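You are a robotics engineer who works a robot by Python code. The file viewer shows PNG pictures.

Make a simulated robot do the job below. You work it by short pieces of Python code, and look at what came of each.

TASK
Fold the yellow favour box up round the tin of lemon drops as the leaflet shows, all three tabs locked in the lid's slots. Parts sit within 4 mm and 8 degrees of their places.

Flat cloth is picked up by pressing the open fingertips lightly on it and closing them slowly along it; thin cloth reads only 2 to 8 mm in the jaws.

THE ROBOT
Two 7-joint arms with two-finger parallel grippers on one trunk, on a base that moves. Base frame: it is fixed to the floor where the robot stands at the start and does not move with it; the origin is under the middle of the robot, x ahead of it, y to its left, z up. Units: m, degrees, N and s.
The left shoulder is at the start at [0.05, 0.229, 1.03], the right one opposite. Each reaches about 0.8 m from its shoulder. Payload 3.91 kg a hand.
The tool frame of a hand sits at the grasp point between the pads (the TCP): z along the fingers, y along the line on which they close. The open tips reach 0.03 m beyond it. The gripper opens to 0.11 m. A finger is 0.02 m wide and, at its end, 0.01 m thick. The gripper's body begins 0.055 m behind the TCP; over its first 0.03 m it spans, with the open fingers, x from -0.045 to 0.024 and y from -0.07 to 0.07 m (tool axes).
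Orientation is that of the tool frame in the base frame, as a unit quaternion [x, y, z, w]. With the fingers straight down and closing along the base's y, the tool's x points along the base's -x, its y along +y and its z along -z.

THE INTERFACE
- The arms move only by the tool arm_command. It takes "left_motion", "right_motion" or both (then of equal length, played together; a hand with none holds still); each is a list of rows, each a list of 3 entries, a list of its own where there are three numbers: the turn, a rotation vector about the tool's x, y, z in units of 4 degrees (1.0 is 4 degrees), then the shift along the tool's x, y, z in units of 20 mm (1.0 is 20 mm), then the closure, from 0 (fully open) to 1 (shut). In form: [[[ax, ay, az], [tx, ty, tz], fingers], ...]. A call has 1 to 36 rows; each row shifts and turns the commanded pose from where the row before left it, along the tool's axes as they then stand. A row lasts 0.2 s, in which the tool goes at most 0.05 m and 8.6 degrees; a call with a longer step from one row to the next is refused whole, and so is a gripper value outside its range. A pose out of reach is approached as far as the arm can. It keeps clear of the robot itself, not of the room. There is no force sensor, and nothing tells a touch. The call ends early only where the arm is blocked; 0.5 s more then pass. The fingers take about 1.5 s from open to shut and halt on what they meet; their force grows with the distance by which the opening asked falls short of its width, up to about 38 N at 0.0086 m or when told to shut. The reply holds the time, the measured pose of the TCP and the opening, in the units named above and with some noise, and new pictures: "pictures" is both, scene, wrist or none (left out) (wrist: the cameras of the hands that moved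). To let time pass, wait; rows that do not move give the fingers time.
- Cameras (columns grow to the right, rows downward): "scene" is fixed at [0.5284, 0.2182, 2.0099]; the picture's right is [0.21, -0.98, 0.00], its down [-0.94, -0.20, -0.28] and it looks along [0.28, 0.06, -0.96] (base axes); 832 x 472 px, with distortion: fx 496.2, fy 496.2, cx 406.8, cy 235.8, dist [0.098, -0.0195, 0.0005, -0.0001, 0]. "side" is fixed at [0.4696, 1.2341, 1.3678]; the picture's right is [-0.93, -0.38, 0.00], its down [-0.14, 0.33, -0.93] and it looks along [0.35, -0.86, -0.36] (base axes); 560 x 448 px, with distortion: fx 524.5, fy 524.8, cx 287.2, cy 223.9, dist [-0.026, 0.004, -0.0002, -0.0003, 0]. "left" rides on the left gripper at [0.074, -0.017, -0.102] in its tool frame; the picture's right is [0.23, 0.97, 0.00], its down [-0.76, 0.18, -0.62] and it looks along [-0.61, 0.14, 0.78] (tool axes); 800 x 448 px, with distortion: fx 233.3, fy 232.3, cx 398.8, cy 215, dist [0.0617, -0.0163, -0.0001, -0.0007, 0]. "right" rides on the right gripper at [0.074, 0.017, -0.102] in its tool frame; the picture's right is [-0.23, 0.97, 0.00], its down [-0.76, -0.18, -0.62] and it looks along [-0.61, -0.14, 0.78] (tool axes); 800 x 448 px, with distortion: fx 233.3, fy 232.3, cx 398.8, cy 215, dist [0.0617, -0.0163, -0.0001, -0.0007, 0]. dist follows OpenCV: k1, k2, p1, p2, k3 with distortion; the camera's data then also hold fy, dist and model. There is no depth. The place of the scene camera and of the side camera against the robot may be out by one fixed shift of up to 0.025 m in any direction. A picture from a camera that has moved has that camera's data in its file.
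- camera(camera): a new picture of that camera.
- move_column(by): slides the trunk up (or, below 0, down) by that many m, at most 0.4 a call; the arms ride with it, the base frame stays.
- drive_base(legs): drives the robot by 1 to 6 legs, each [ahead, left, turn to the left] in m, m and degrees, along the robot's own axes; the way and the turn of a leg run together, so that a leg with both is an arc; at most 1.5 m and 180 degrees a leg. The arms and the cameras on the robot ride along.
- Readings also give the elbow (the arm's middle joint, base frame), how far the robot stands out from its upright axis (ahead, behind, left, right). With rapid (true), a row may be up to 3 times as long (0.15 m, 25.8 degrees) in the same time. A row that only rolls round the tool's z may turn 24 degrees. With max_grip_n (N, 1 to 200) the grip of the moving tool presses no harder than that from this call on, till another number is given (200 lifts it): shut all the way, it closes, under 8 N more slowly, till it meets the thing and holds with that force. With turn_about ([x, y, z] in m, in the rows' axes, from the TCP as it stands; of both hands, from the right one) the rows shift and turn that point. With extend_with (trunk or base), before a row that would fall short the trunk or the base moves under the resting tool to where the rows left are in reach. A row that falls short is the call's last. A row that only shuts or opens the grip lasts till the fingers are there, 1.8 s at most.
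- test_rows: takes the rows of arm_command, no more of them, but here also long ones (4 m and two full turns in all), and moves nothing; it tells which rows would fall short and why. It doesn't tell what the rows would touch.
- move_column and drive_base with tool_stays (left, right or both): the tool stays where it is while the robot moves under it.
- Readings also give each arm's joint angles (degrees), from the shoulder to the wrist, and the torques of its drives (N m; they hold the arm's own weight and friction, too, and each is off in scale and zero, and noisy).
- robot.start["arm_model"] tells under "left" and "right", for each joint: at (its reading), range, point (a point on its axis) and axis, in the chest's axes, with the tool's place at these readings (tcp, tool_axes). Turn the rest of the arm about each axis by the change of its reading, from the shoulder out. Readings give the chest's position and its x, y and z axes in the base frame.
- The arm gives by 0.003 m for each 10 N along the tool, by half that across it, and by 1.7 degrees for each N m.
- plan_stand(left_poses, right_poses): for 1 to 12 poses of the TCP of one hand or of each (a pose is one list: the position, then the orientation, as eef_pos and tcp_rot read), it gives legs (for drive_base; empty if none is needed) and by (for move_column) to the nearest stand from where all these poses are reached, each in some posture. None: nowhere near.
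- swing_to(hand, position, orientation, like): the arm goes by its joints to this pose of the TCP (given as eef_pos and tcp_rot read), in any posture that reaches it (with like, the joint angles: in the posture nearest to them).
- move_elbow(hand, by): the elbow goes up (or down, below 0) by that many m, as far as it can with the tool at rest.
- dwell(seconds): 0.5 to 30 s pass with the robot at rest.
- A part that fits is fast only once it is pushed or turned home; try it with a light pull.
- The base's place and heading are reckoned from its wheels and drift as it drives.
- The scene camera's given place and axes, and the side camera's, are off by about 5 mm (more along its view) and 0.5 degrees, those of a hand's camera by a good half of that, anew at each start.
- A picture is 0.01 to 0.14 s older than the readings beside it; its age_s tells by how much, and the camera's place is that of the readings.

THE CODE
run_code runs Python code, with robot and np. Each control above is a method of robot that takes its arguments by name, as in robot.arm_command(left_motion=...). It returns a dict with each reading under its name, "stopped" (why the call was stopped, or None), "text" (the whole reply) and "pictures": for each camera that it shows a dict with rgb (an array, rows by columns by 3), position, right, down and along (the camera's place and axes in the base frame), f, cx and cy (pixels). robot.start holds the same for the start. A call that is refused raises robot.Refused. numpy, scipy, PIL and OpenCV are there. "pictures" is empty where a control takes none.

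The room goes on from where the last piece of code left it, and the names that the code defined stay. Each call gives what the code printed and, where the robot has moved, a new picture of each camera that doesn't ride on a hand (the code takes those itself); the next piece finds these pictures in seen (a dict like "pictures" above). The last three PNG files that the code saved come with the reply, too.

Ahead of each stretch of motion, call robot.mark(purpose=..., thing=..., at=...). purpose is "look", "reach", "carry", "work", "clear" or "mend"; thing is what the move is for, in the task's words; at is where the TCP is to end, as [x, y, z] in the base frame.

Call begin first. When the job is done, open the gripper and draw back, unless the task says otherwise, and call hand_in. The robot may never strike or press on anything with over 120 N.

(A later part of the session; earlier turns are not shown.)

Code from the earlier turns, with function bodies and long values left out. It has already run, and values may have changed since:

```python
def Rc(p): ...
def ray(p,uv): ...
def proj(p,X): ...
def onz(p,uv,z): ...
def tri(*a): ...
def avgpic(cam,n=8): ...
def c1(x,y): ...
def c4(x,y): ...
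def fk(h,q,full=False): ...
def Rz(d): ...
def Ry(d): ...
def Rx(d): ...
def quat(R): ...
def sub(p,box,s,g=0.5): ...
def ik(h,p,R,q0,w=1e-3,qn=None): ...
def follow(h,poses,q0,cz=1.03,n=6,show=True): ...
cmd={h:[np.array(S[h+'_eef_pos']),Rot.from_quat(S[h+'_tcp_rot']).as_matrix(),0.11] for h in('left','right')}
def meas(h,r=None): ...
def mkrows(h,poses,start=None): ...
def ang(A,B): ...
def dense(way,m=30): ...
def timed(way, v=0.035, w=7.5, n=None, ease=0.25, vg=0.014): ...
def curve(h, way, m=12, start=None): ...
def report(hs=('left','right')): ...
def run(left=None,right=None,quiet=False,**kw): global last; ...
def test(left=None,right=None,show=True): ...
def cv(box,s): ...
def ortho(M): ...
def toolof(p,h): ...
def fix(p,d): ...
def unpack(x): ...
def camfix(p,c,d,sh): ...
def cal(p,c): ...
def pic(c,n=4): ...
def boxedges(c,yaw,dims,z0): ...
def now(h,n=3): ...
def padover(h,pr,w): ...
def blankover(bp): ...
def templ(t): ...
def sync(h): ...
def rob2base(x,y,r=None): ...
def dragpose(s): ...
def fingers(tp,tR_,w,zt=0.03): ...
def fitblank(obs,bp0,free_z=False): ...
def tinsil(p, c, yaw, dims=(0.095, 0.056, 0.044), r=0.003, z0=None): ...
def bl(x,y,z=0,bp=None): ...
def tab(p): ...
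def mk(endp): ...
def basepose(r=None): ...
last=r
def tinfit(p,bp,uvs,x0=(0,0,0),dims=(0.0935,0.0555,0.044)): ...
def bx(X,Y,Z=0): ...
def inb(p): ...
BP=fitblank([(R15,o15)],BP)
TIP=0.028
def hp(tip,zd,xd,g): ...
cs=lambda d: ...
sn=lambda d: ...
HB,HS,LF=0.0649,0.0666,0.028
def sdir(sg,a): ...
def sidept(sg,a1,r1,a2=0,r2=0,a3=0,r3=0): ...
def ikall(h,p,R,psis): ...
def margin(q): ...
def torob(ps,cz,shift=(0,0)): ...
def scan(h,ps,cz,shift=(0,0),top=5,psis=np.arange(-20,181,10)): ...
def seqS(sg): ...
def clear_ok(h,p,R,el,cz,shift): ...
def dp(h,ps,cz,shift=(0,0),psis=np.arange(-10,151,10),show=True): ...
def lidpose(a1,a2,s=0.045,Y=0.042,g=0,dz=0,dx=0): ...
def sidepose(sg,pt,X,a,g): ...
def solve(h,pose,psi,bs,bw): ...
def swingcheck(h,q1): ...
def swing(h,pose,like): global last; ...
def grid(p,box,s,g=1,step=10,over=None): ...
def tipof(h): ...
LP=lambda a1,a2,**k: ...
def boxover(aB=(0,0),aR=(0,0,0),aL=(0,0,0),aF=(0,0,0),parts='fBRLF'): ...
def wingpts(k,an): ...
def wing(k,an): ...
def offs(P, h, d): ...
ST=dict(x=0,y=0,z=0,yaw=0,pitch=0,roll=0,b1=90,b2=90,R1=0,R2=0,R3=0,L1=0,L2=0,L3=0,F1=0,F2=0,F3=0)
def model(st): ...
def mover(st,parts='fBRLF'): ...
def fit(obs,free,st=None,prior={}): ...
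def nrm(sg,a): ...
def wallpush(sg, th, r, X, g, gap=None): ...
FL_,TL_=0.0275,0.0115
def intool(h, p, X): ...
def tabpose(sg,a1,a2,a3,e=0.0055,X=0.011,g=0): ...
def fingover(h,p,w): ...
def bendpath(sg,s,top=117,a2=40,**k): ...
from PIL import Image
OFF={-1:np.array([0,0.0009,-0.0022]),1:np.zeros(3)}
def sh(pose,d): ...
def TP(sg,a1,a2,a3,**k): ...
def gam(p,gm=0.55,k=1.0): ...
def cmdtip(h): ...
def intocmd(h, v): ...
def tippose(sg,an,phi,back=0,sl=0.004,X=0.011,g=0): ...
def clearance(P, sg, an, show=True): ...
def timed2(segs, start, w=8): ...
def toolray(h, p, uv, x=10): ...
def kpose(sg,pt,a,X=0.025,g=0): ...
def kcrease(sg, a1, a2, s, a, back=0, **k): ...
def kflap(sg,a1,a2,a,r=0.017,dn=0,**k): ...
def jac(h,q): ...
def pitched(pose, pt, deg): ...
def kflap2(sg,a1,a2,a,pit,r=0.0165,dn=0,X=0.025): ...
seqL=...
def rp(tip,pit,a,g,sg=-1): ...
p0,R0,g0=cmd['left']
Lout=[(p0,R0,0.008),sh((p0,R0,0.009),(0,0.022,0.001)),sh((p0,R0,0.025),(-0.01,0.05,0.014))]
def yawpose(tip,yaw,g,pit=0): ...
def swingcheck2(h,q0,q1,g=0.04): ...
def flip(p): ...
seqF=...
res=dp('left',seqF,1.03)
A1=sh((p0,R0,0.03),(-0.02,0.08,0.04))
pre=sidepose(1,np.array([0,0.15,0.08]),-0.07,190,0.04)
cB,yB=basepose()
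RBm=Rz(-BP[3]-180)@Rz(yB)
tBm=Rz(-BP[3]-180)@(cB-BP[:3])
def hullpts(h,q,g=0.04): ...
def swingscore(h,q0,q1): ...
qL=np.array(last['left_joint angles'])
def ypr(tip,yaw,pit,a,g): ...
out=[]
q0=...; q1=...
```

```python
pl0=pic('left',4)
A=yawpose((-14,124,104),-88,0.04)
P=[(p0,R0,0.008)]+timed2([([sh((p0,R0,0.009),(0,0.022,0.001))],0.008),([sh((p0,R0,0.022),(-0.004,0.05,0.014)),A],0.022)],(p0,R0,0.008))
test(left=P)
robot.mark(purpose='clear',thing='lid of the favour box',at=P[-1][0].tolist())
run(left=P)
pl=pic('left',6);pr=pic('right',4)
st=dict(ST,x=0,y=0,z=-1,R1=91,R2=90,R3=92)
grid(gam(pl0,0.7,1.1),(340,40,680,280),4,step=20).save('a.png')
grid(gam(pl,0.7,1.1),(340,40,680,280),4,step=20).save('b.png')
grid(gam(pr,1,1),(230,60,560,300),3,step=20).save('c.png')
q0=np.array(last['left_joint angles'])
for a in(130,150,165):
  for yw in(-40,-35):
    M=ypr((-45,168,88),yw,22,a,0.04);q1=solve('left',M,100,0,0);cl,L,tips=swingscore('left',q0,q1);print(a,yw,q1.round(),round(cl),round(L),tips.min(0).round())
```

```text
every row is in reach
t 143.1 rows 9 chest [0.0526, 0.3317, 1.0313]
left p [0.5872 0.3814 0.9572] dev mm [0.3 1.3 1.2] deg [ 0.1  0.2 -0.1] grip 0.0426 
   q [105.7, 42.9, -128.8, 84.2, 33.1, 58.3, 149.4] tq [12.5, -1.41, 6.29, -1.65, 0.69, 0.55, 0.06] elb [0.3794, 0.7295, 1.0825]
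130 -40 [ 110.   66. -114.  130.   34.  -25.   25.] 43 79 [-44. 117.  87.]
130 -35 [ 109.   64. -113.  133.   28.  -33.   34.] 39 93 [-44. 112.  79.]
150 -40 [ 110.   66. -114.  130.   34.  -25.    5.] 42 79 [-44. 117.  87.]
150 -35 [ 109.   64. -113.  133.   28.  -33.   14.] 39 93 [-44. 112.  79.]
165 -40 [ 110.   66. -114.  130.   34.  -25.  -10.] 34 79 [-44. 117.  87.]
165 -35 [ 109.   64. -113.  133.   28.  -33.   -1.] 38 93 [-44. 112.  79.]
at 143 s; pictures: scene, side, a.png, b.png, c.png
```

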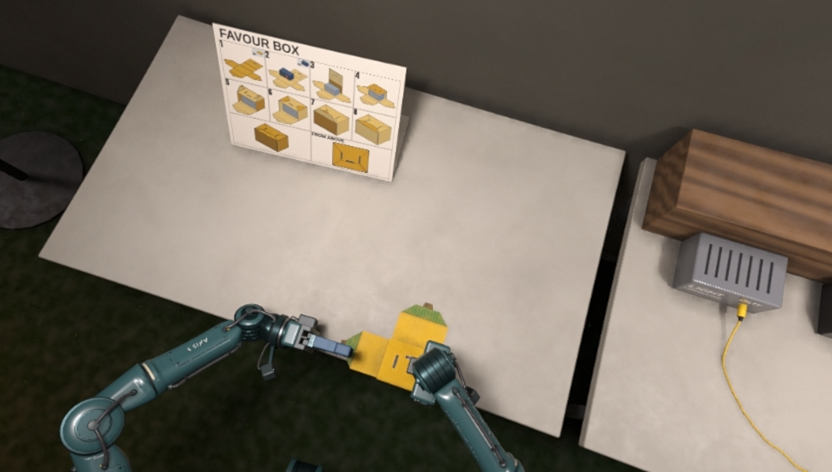

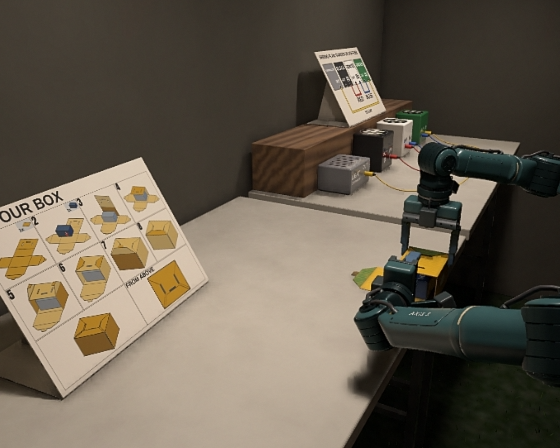

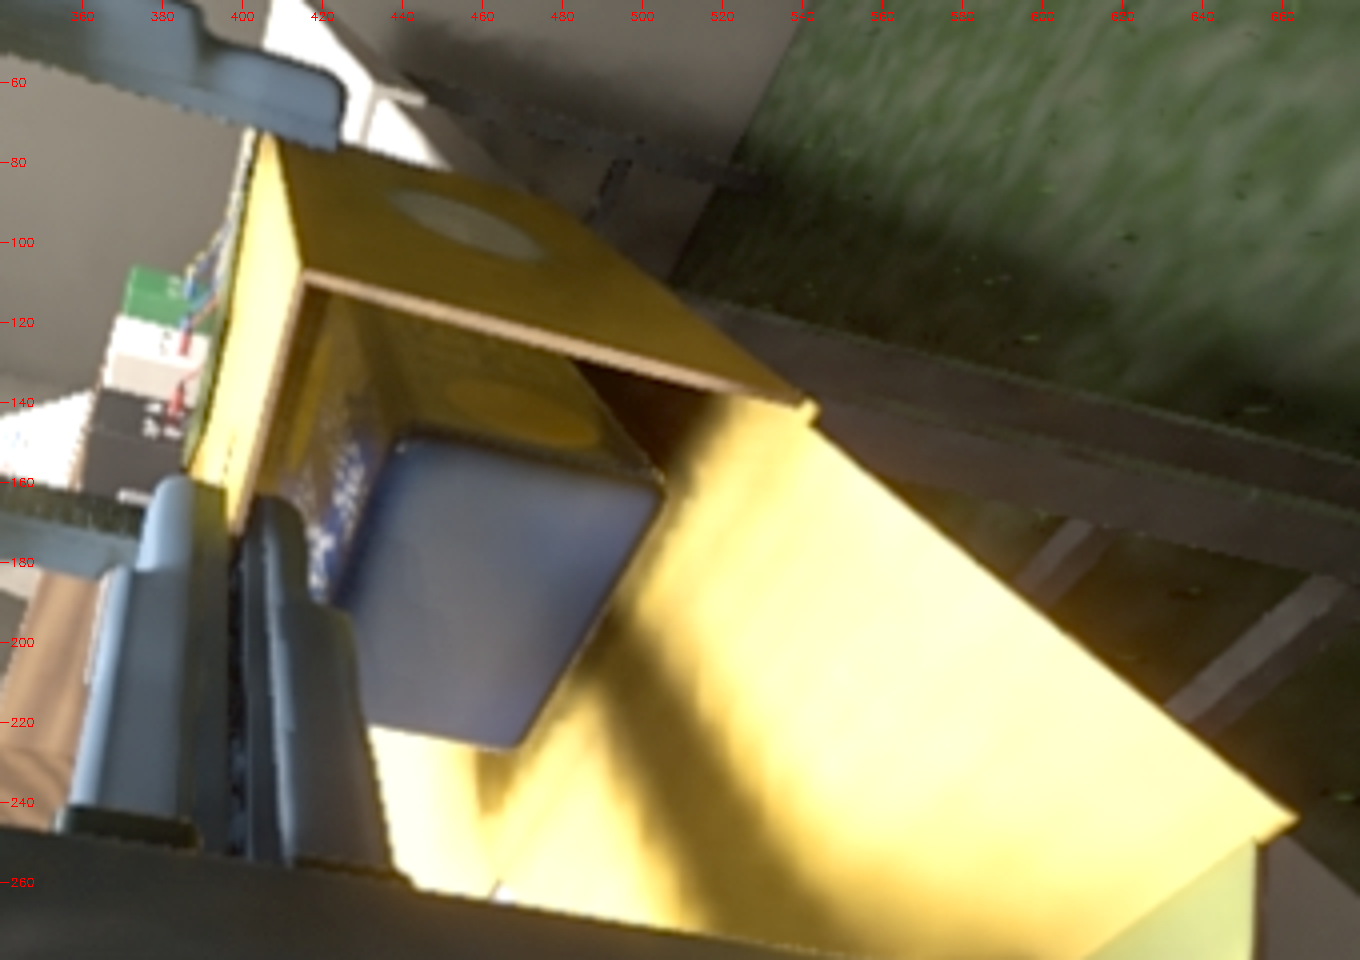

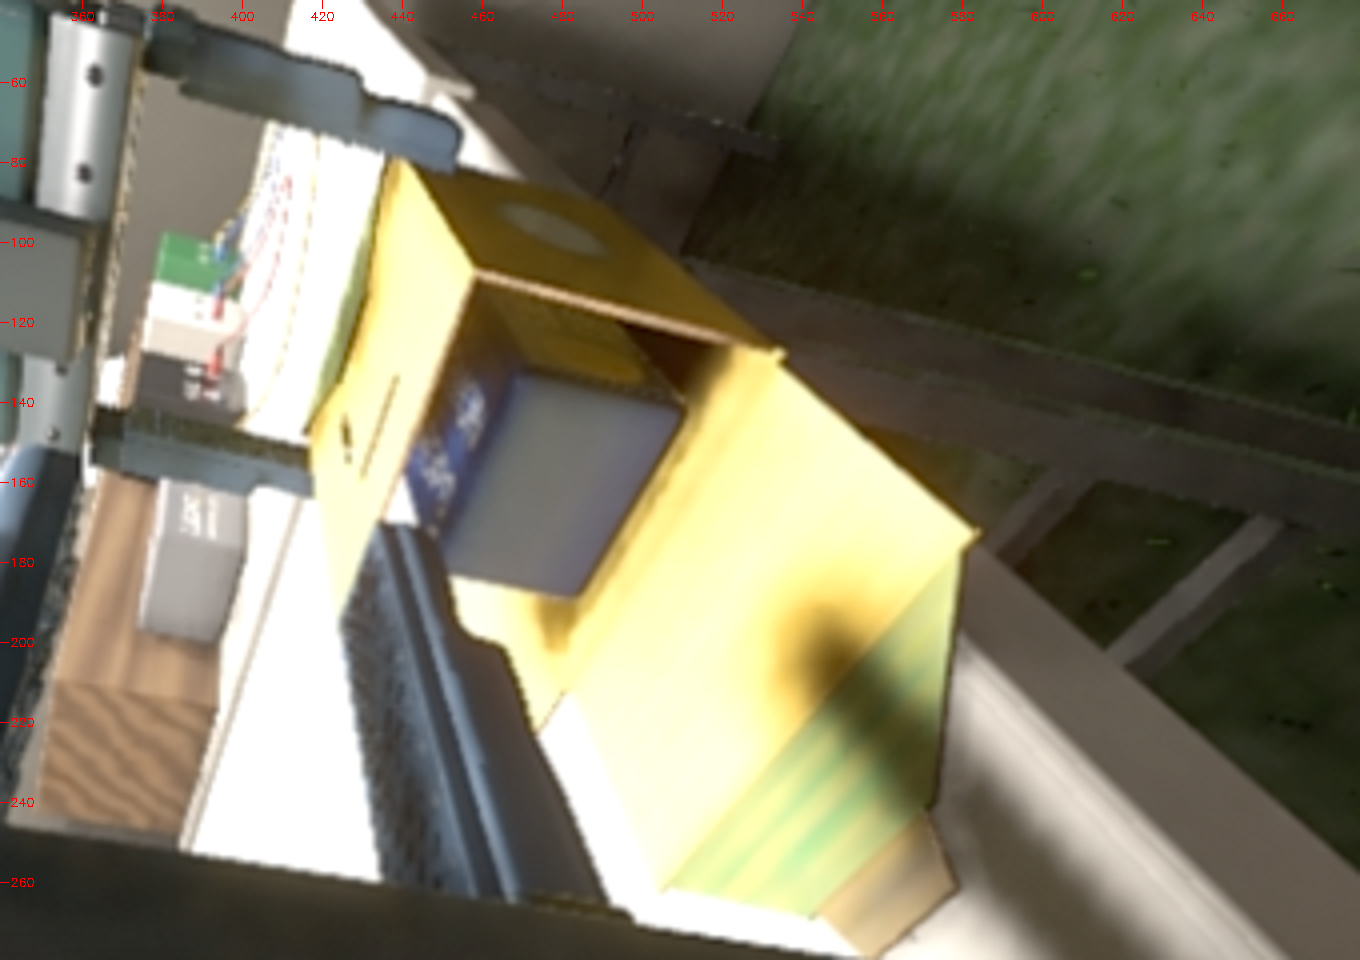

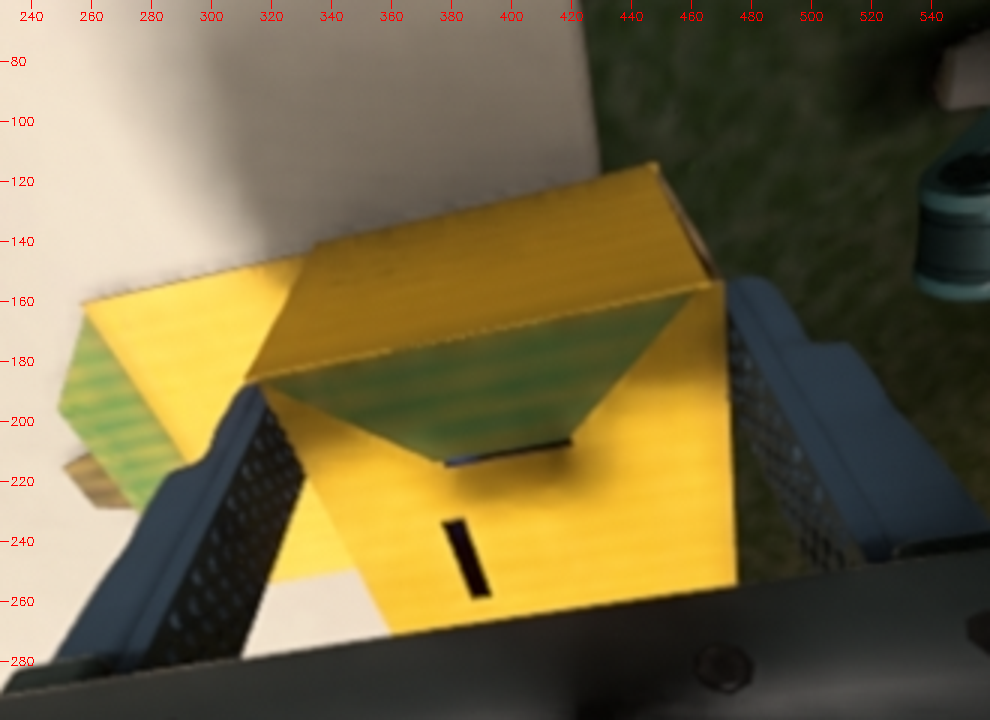

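```python
c=cv((340,40,680,280),4)
o={'Btl':c(474,270),'cbl':c(783,354),'Lw-':c(979,534),'Lr-':c(963,549),'Lf-':c(938,803),'Lt-':c(959,886),'Fh+':c(566,690),'Lb+':c(815,917)}
o.pop('Lb+')
stL=fit([(pl,o)],['x','y','z','yaw','L1'],dict(st),prior={'x':(0,3),'y':(0,3),'z':(-1,2),'L1':(0,1)})
D=model(stL)
for kk in ['cbl','Lw-','Lf-','Btl']: print(kk,intocmd('left',intool('left',pl,D[kk])).round(1))
M=ypr((-45,168,88),-38,22,155,0.04);q1=solve('left',M,100,0,0)
robot.mark(purpose='reach',thing='left wall of the favour box',at=M[0].tolist())
swing('left',M,q1)
OFF[1]=np.array([0,0,-0.0015])
def WP(sg,th,r,X,g,gap=None): return flip(sh(wallpush(sg,th,r,X,g,gap),OFF[sg]))
way=[ypr((-62,140,50),-15,9,172,0.04),WP(1,0,0.054,-0.056,0.04,gap=0.012)]
P=timed(curve('left',way),v=0.018,w=8)
print(len(P));r=test(left=P)
```

```text
rms 0.44 x=-1.0±0.5 y=-0.6±0.8 z=-0.4±0.5 yaw=-0.3±0.3 L1=0.3±0.4
cbl [-43.7  61.2  -3.3]
Lw- [-41.7 127.8  -3.1]
Lf- [-12.7 155.2  -2.8]
Btl [-44.   59.3  61.6]
t 146.4 None
left p [0.539  0.4183 0.9508] dev mm [-0.9  1.1  0.3] deg [-0.2 -0.2  0.1] grip 0.0407 
   q [108.8, 65.2, -113.6, 131.7, 29.4, -28.3, 4.6] tq [7.97, -1.33, 6.36, -0.43, -0.48, 0.25, 0.06] elb [0.2979, 0.8108, 1.0693]
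true dev [ 0.1045 -0.5179  0.457 ]
9
every row is in reach
at 146 s; pictures: scene, side
```

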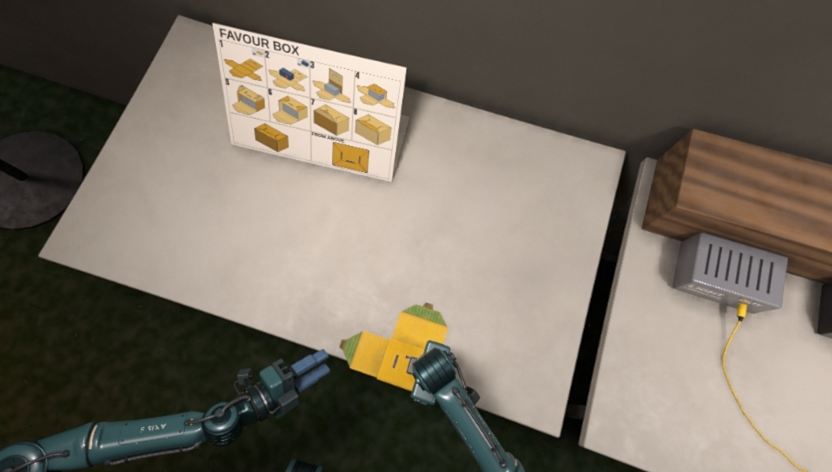

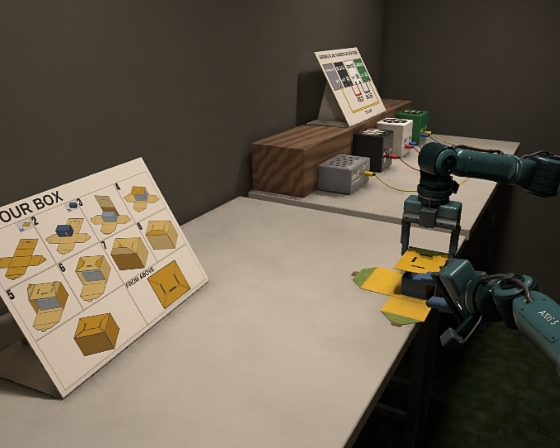

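```python
robot.mark(purpose='reach',thing='left wall of the favour box',at=P[-1][0].tolist())
run(left=P)
pl=pic('left',6)
st=dict(ST,x=-0.5,y=-0.5,z=-1.2,R1=91,R2=90,R3=92)
grid(gam(pl,0.7,1.1),(200,40,600,300),3.6,step=20).save('a.png')
grid(gam(pl,0.7,1.1),(200,40,600,300),3.6,step=20,over=mover(st,'LBfF')).save('b.png')
```

```text
t 148.7 rows 9 chest [0.0539, 0.3325, 1.0308]
left p [0.5149 0.3519 0.8612] dev mm [ 0.5  1.7 -1.3] deg [-0.   0.3 -0.2] grip 0.0407 
   q [75.8, 25.8, -113.6, 124.5, -23.9, -104.8, 16.6] tq [9.53, 0.9, 5.29, 1.6, -0.97, -0.19, 0.03] elb [0.4148, 0.6434, 0.9534]
at 149 s; pictures: scene, side, a.png, b.png
```

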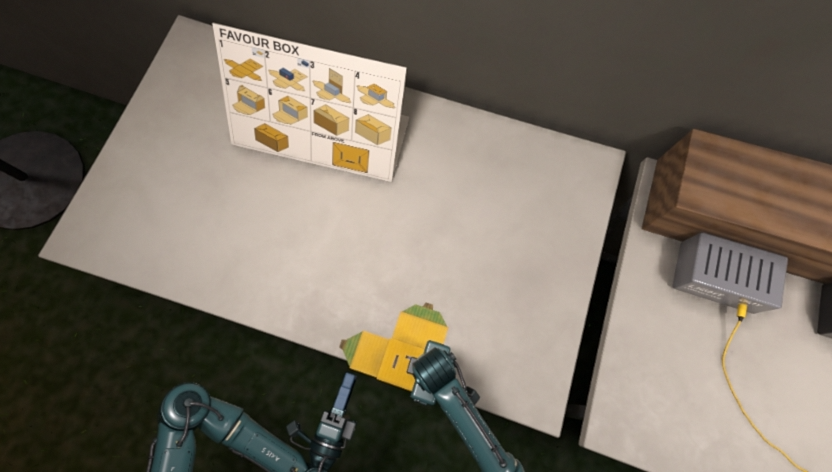

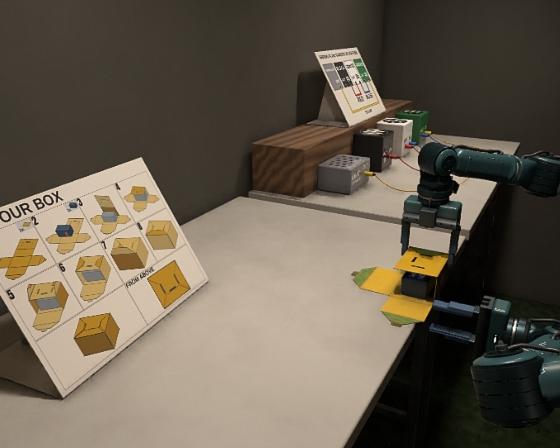

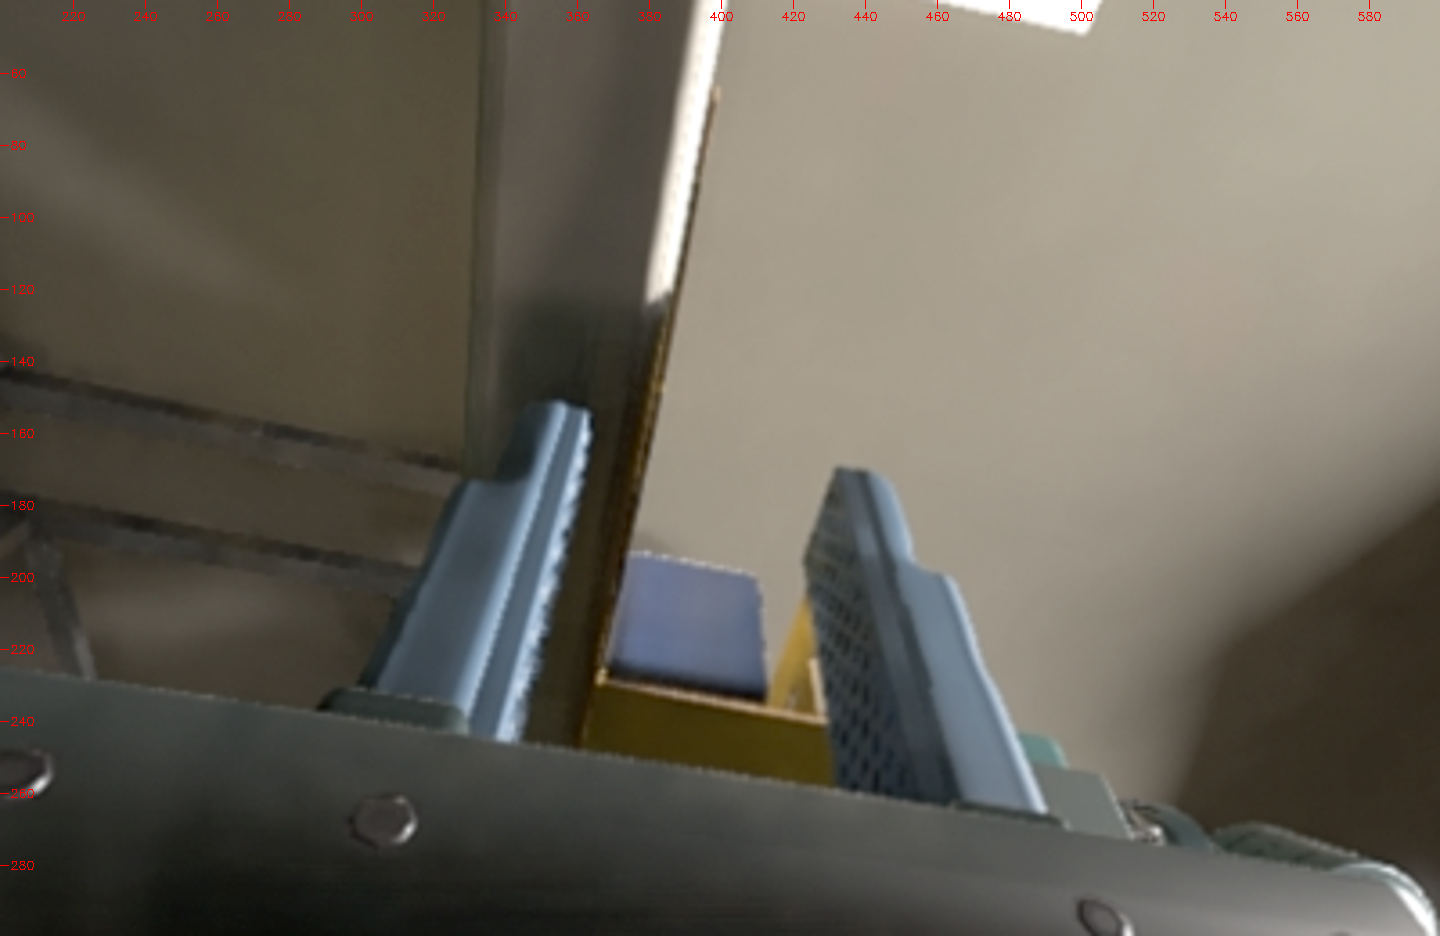

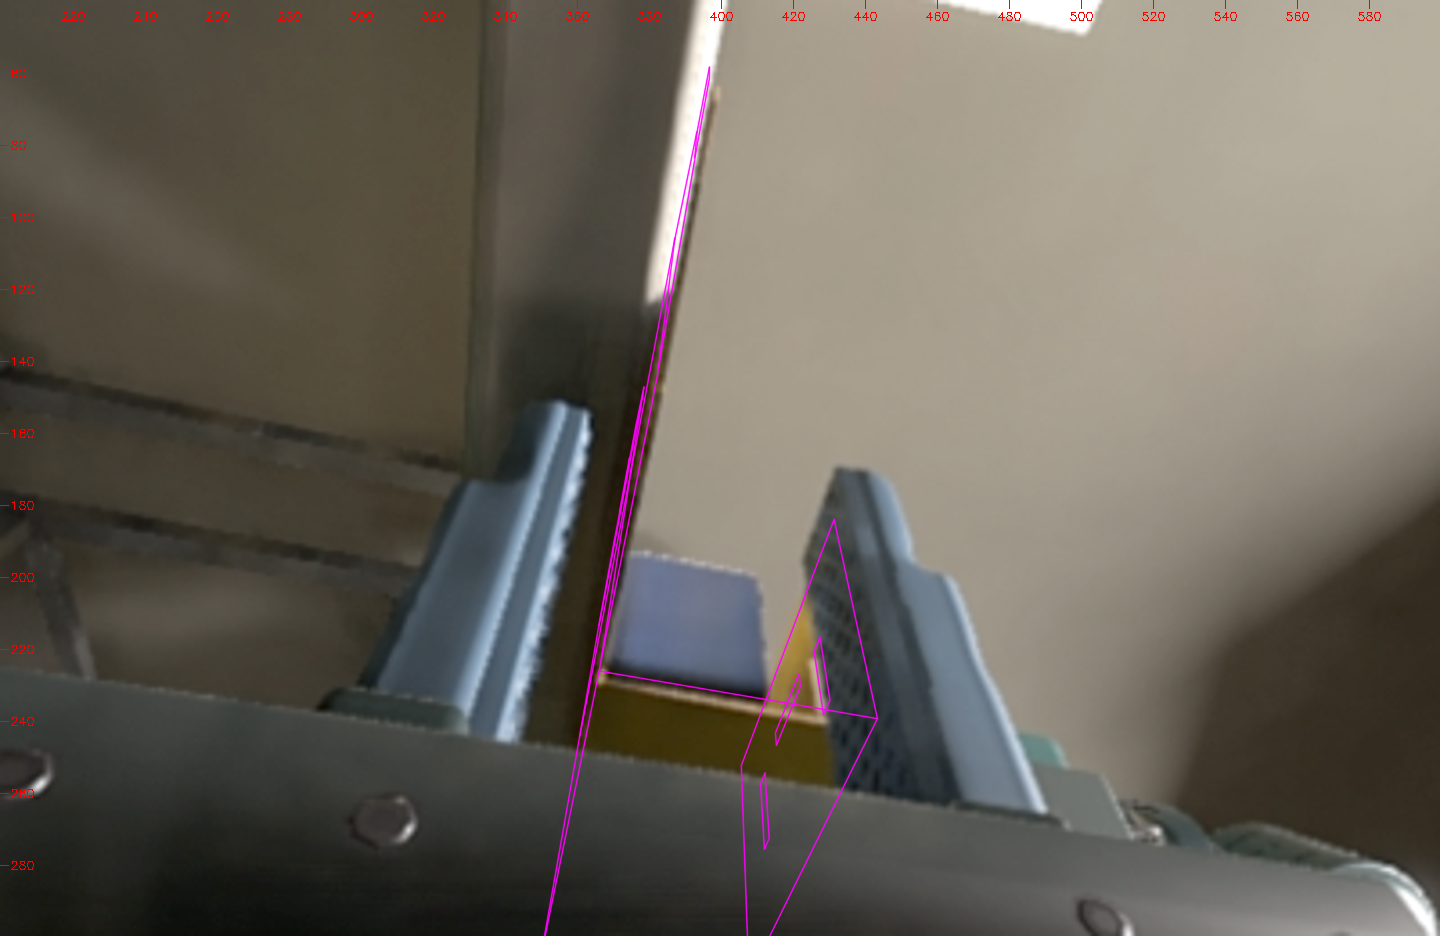

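```python
c=cv((200,40,600,300),3.6)
o={'Lt-':c(716,89),'cbl':c(601,675),'Lw-':c(659,388)}
stL=fit([(pl,o)],['x','y','z'],dict(st),prior={'x':(0,1.5),'y':(0,3),'z':(-1,2)})
D=model(stL)
for kk in o: print(kk,intocmd('left',intool('left',pl,D[kk])).round(1))
ps=pic('scene',8)
g_=np.asarray(ps['rgb'],float).mean(2)
E=[]
for u in list(range(270,335,8))+list(range(470,550,10)):
    v0=int(proj(ps,[bx(-0.0305,np.interp(u,[270,550],[0.31,-0.33]),-0.002)])[0][1]);col=g_[v0-7:v0+8,u];m=(col[:3].mean()+col[-3:].mean())/2
    i=np.argmax(col<m);v=v0-7+i-1+(col[i-1]-m)/(col[i-1]-col[i]);E.append(inb(onz(ps,(u,v),0.85))*1000)
print(np.array(E)[:,:2].round(1).tolist())
grid(ps,(320,320,420,400),12,step=10,over=mover(dict(st,x=0.8),'LB')).save('a.png')
```

```text
rms 0.64 x=-2.4±0.8 y=-1.9±0.4 z=-0.1±0.3
Lt- [-11.1 165.2   1. ]
cbl [-47.2  59.6   0.6]
Lw- [-45.5 126.2   0.7]
[[-27.3, 325.6], [-27.6, 305.9], [-27.8, 286.2], [-27.8, 266.6], [-28.0, 247.0], [-28.1, 227.4], [-28.2, 207.9], [-28.3, 188.4], [-28.5, 168.9], [-13.6, -148.4], [-31.2, -176.1], [-31.6, -198.9], [-31.9, -221.5], [-32.3, -243.9], [-32.6, -266.2], [-32.6, -288.3], [-32.9, -310.3]]
at 149 s; pictures: a.png
```

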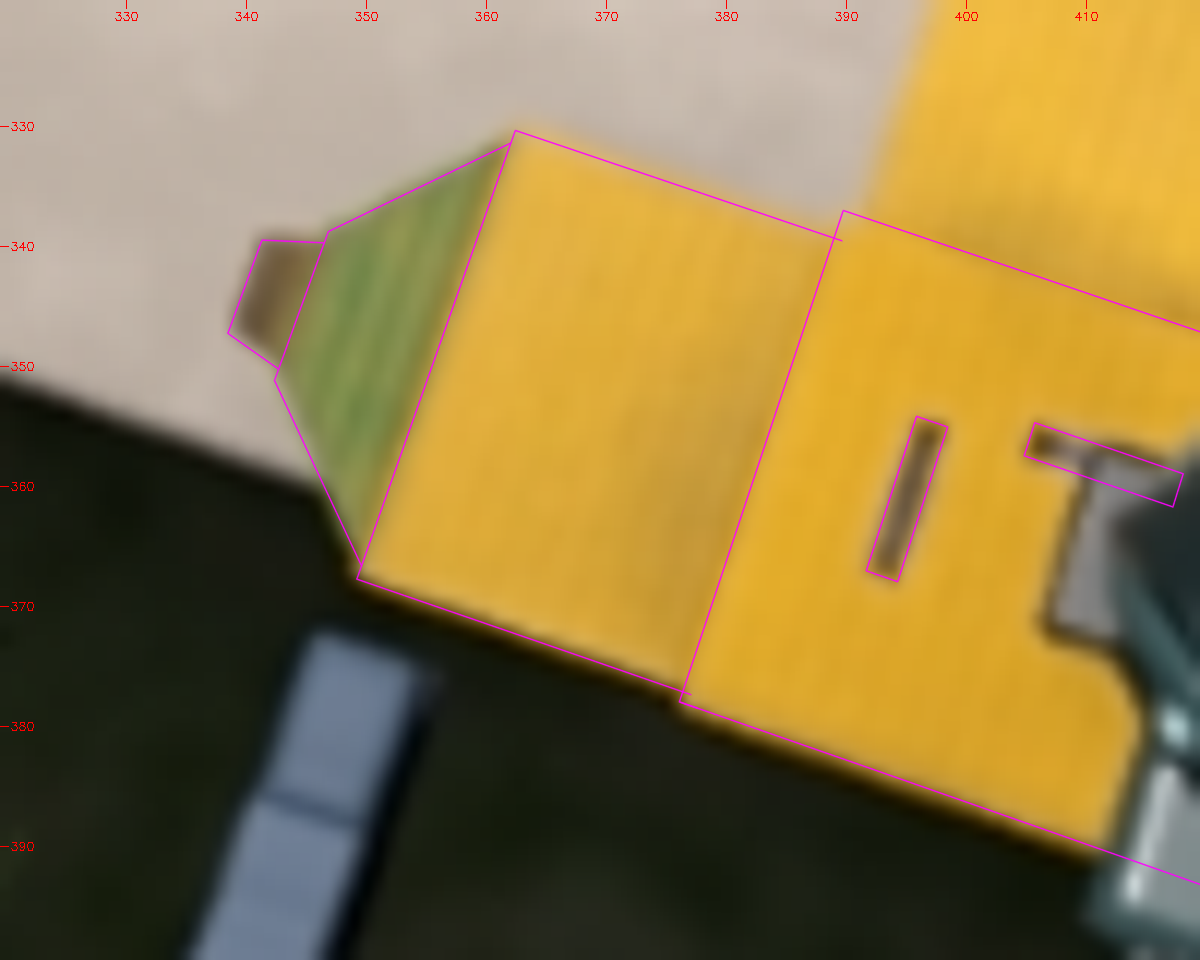

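```python
OFF[1]=np.array([-0.0015,-0.0012,-0.0003])
def FT(sg,*a,**k): return flip(TP(sg,*a,**k))
rT=HS+FL_+0.0055+0.01
s1=[WP(1,0,0.054,-0.036,0.04,gap=0.013),WP(1,1,0.054,-0.0345,0.04)]
s2=[WP(1,12,0.054,-0.0345,0.04),WP(1,26,0.055,-0.030,0.04),WP(1,38,0.062,-0.015,0.036),WP(1,40,0.085,0.006,0.028),WP(1,40,rT,0.011,0.02)]
s3=[WP(1,40,rT,0.011,0.004)]
P=timed2([(s1,0.009),(s2,0.013),(s3,0.004)],tuple(cmd['left']))
P+=[FT(1,40,0,0)]
print(len(P));test(left=P)
for p,R,g in P: print((inb(p+TIP*R[:,2])*1000).round().astype(int).tolist(),round(g*1000),end=' ')
robot.mark(purpose='work',thing='left wall of the favour box',at=P[-1][0].tolist())
run(left=P,max_grip_n=12)
pl=pic('left',6)
st=dict(ST,x=-1.5,y=-1.2,z=-0.5,R1=91,R2=90,R3=92,L1=40)
grid(gam(pl,0.7,1.1),(250,100,550,300),4.6,step=20,over=mover(st,'LBf')).save('b.png')
```

```text
17
every row is in reach
[-54, 115, 11] 40 [-46, 114, 11] 40 [-38, 114, 13] 40 [-36, 113, 22] 40 [-36, 109, 28] 40 [-35, 105, 35] 40 [-31, 100, 41] 40 [-23, 98, 47] 37 [-12, 100, 54] 34 [-3, 107, 59] 31 [4, 116, 64] 28 [8, 126, 72] 24 [10, 138, 77] 20 [10, 140, 75] 11 [10, 142, 72] 6 [9, 143, 71] 4 [10, 143, 70] 0 t 152.5 rows 17 chest [0.0534, 0.3325, 1.0285]
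left p [0.5827 0.3717 0.9214] dev mm [ 0.2 -0.3 -0.7] deg [ 0.1 -0.1 -0.1] grip 0.001 
   q [96.3, 29.5, -118.9, 122.0, -8.2, -92.9, -15.4] tq [11.2, 0.35, 6.02, 0.36, -0.93, -0.29, -0.03] elb [0.4188, 0.6619, 1.051]
at 152 s; pictures: scene, side, b.png
```

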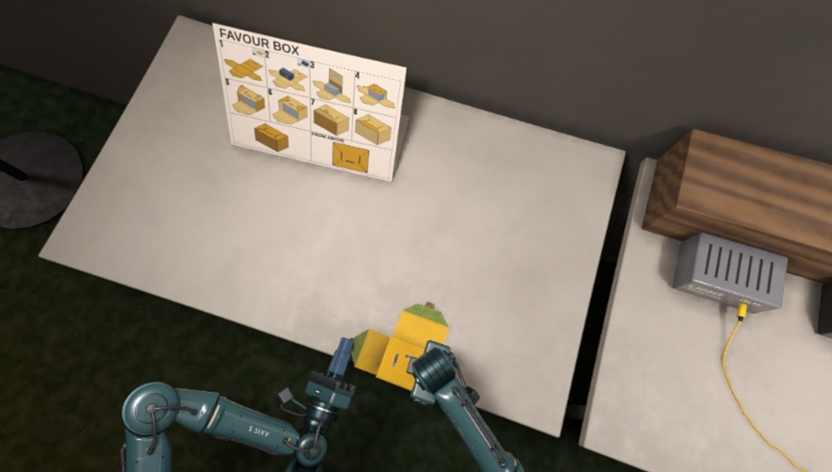

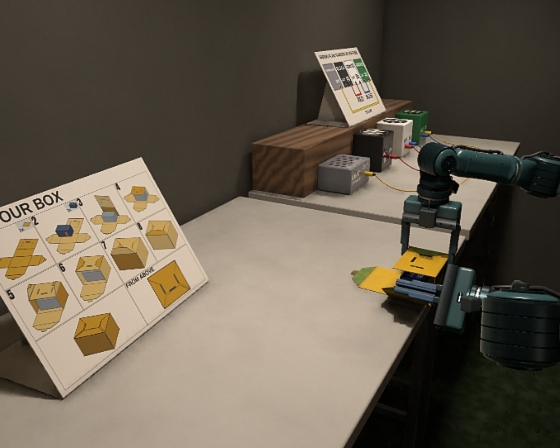

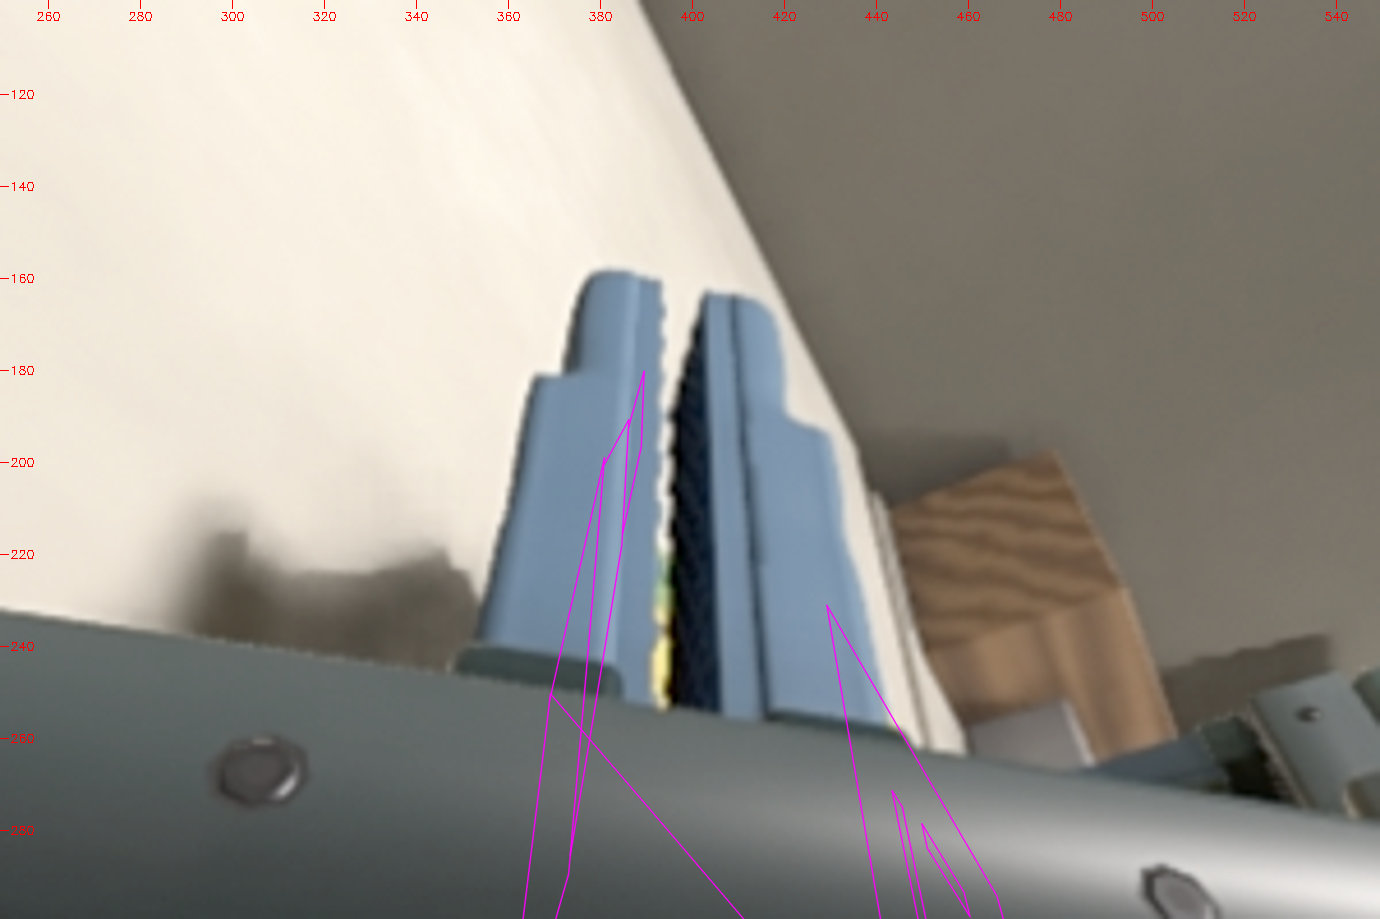

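```python
r=robot.camera(camera='left');print(r['text'][:600])
pl=pic('left',6);ps=pic('scene',8)
grid(gam(pl,0.7,1.1),(300,140,500,280),5,step=20).save('b.png')
A=np.array(grid(ps,(320,315,400,395),9,step=10));B=np.array(grid(ps,(320,315,400,395),9,step=10,over=mover(dict(st,x=0.8,y=-0.5,z=-1.2),'LB')))
Image.fromarray(np.hstack([A,B])).save('a.png')
pd=pic('side',8);grid(pd,(365,255,465,335),10,step=20).save('c.png')
```

```text
taken
at 152 s; pictures: b.png, a.png, c.png
```

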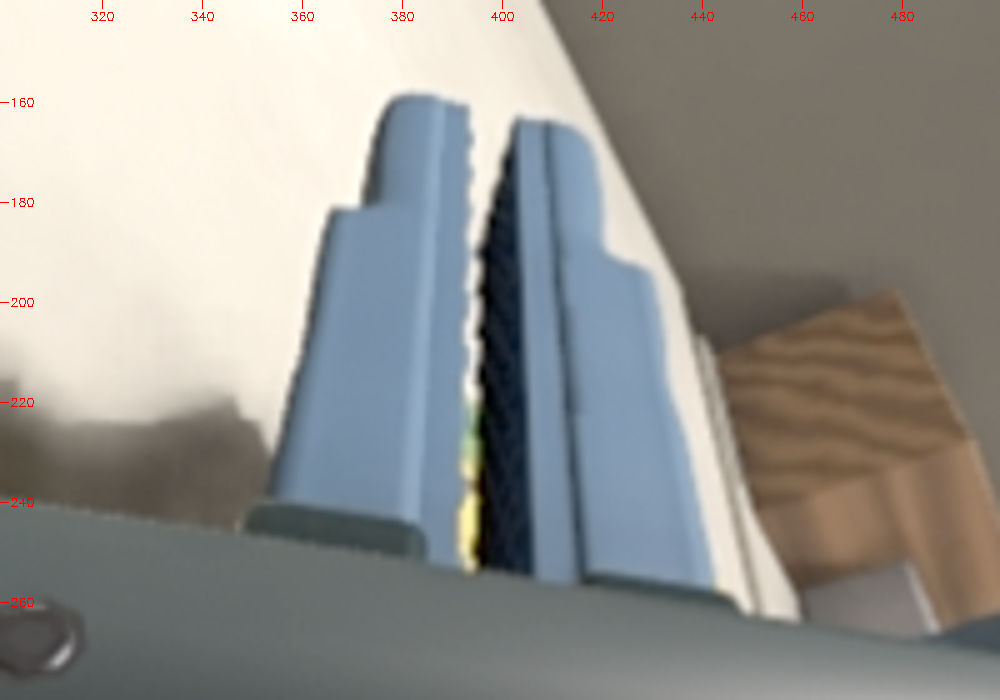

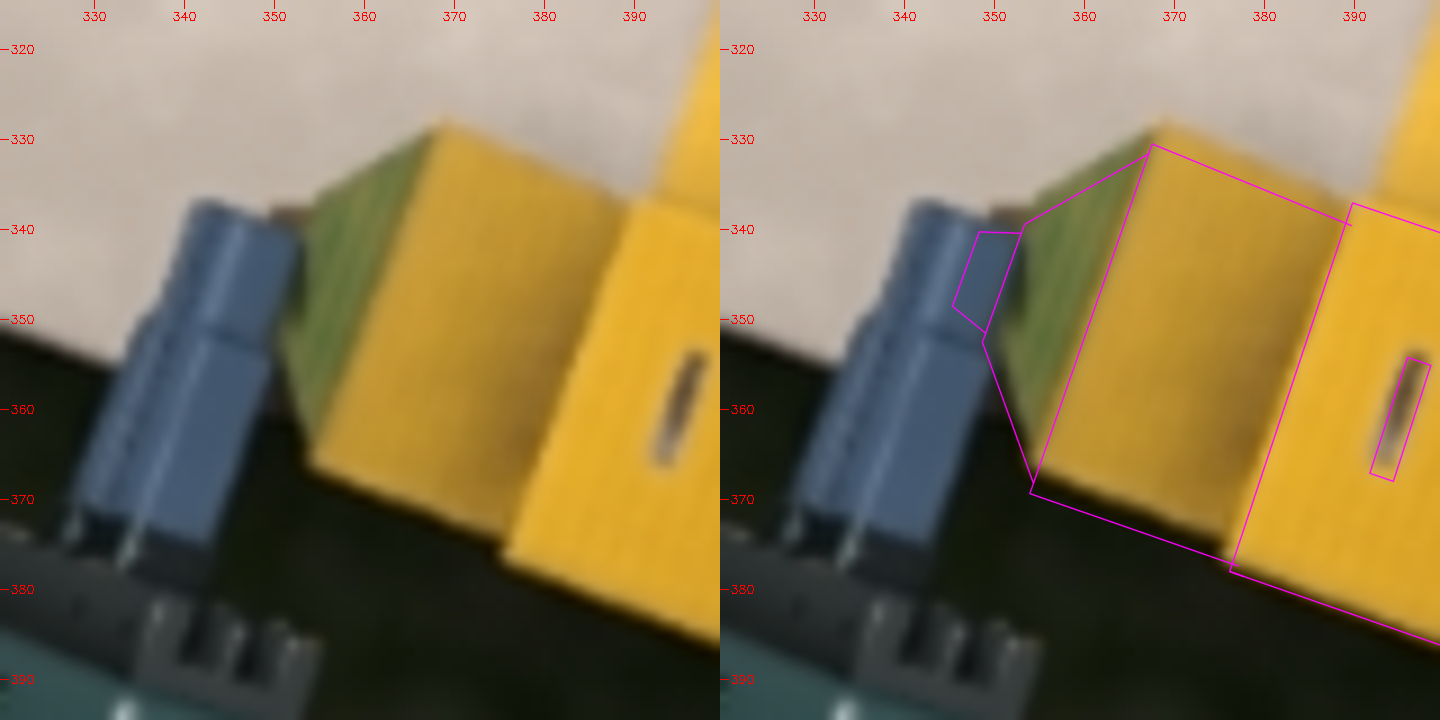

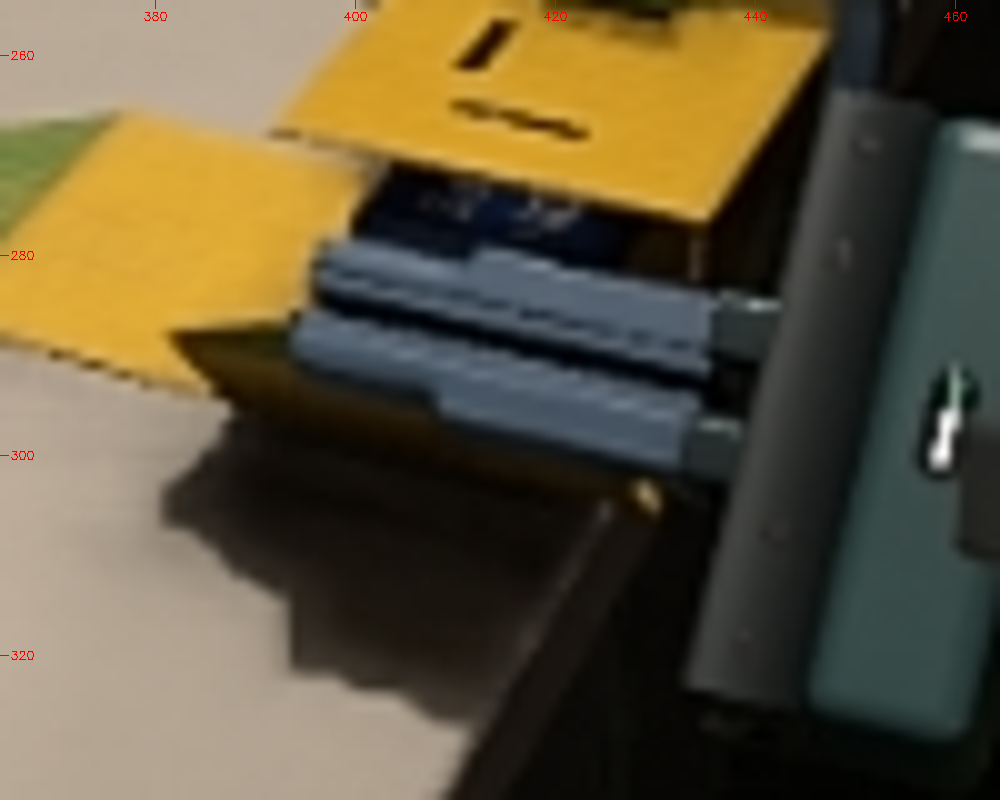

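```python
r=robot.dwell(seconds=0.5);last=r;print(r['left_grip_width'],r['right_grip_width'],r['right_eef_pos'],r['right_joint torques'])
pl=pic('left',6);ps=pic('scene',8);pr=pic('right',6)
grid(gam(pl,0.7,1.1),(300,140,500,280),4,step=20).save('b.png')
grid(ps,(320,290,460,400),9,step=10).save('a.png')
grid(gam(pr,1,1),(230,60,560,300),4.5,step=20).save('c.png')
```

```text
0.0002 0.0886 [0.58, 0.1853, 0.9324] [15.98, -0.02, 5.53, 1.49, 0.09, -0.05, 0.04]
at 153 s; pictures: scene, side, b.png, a.png, c.png
```

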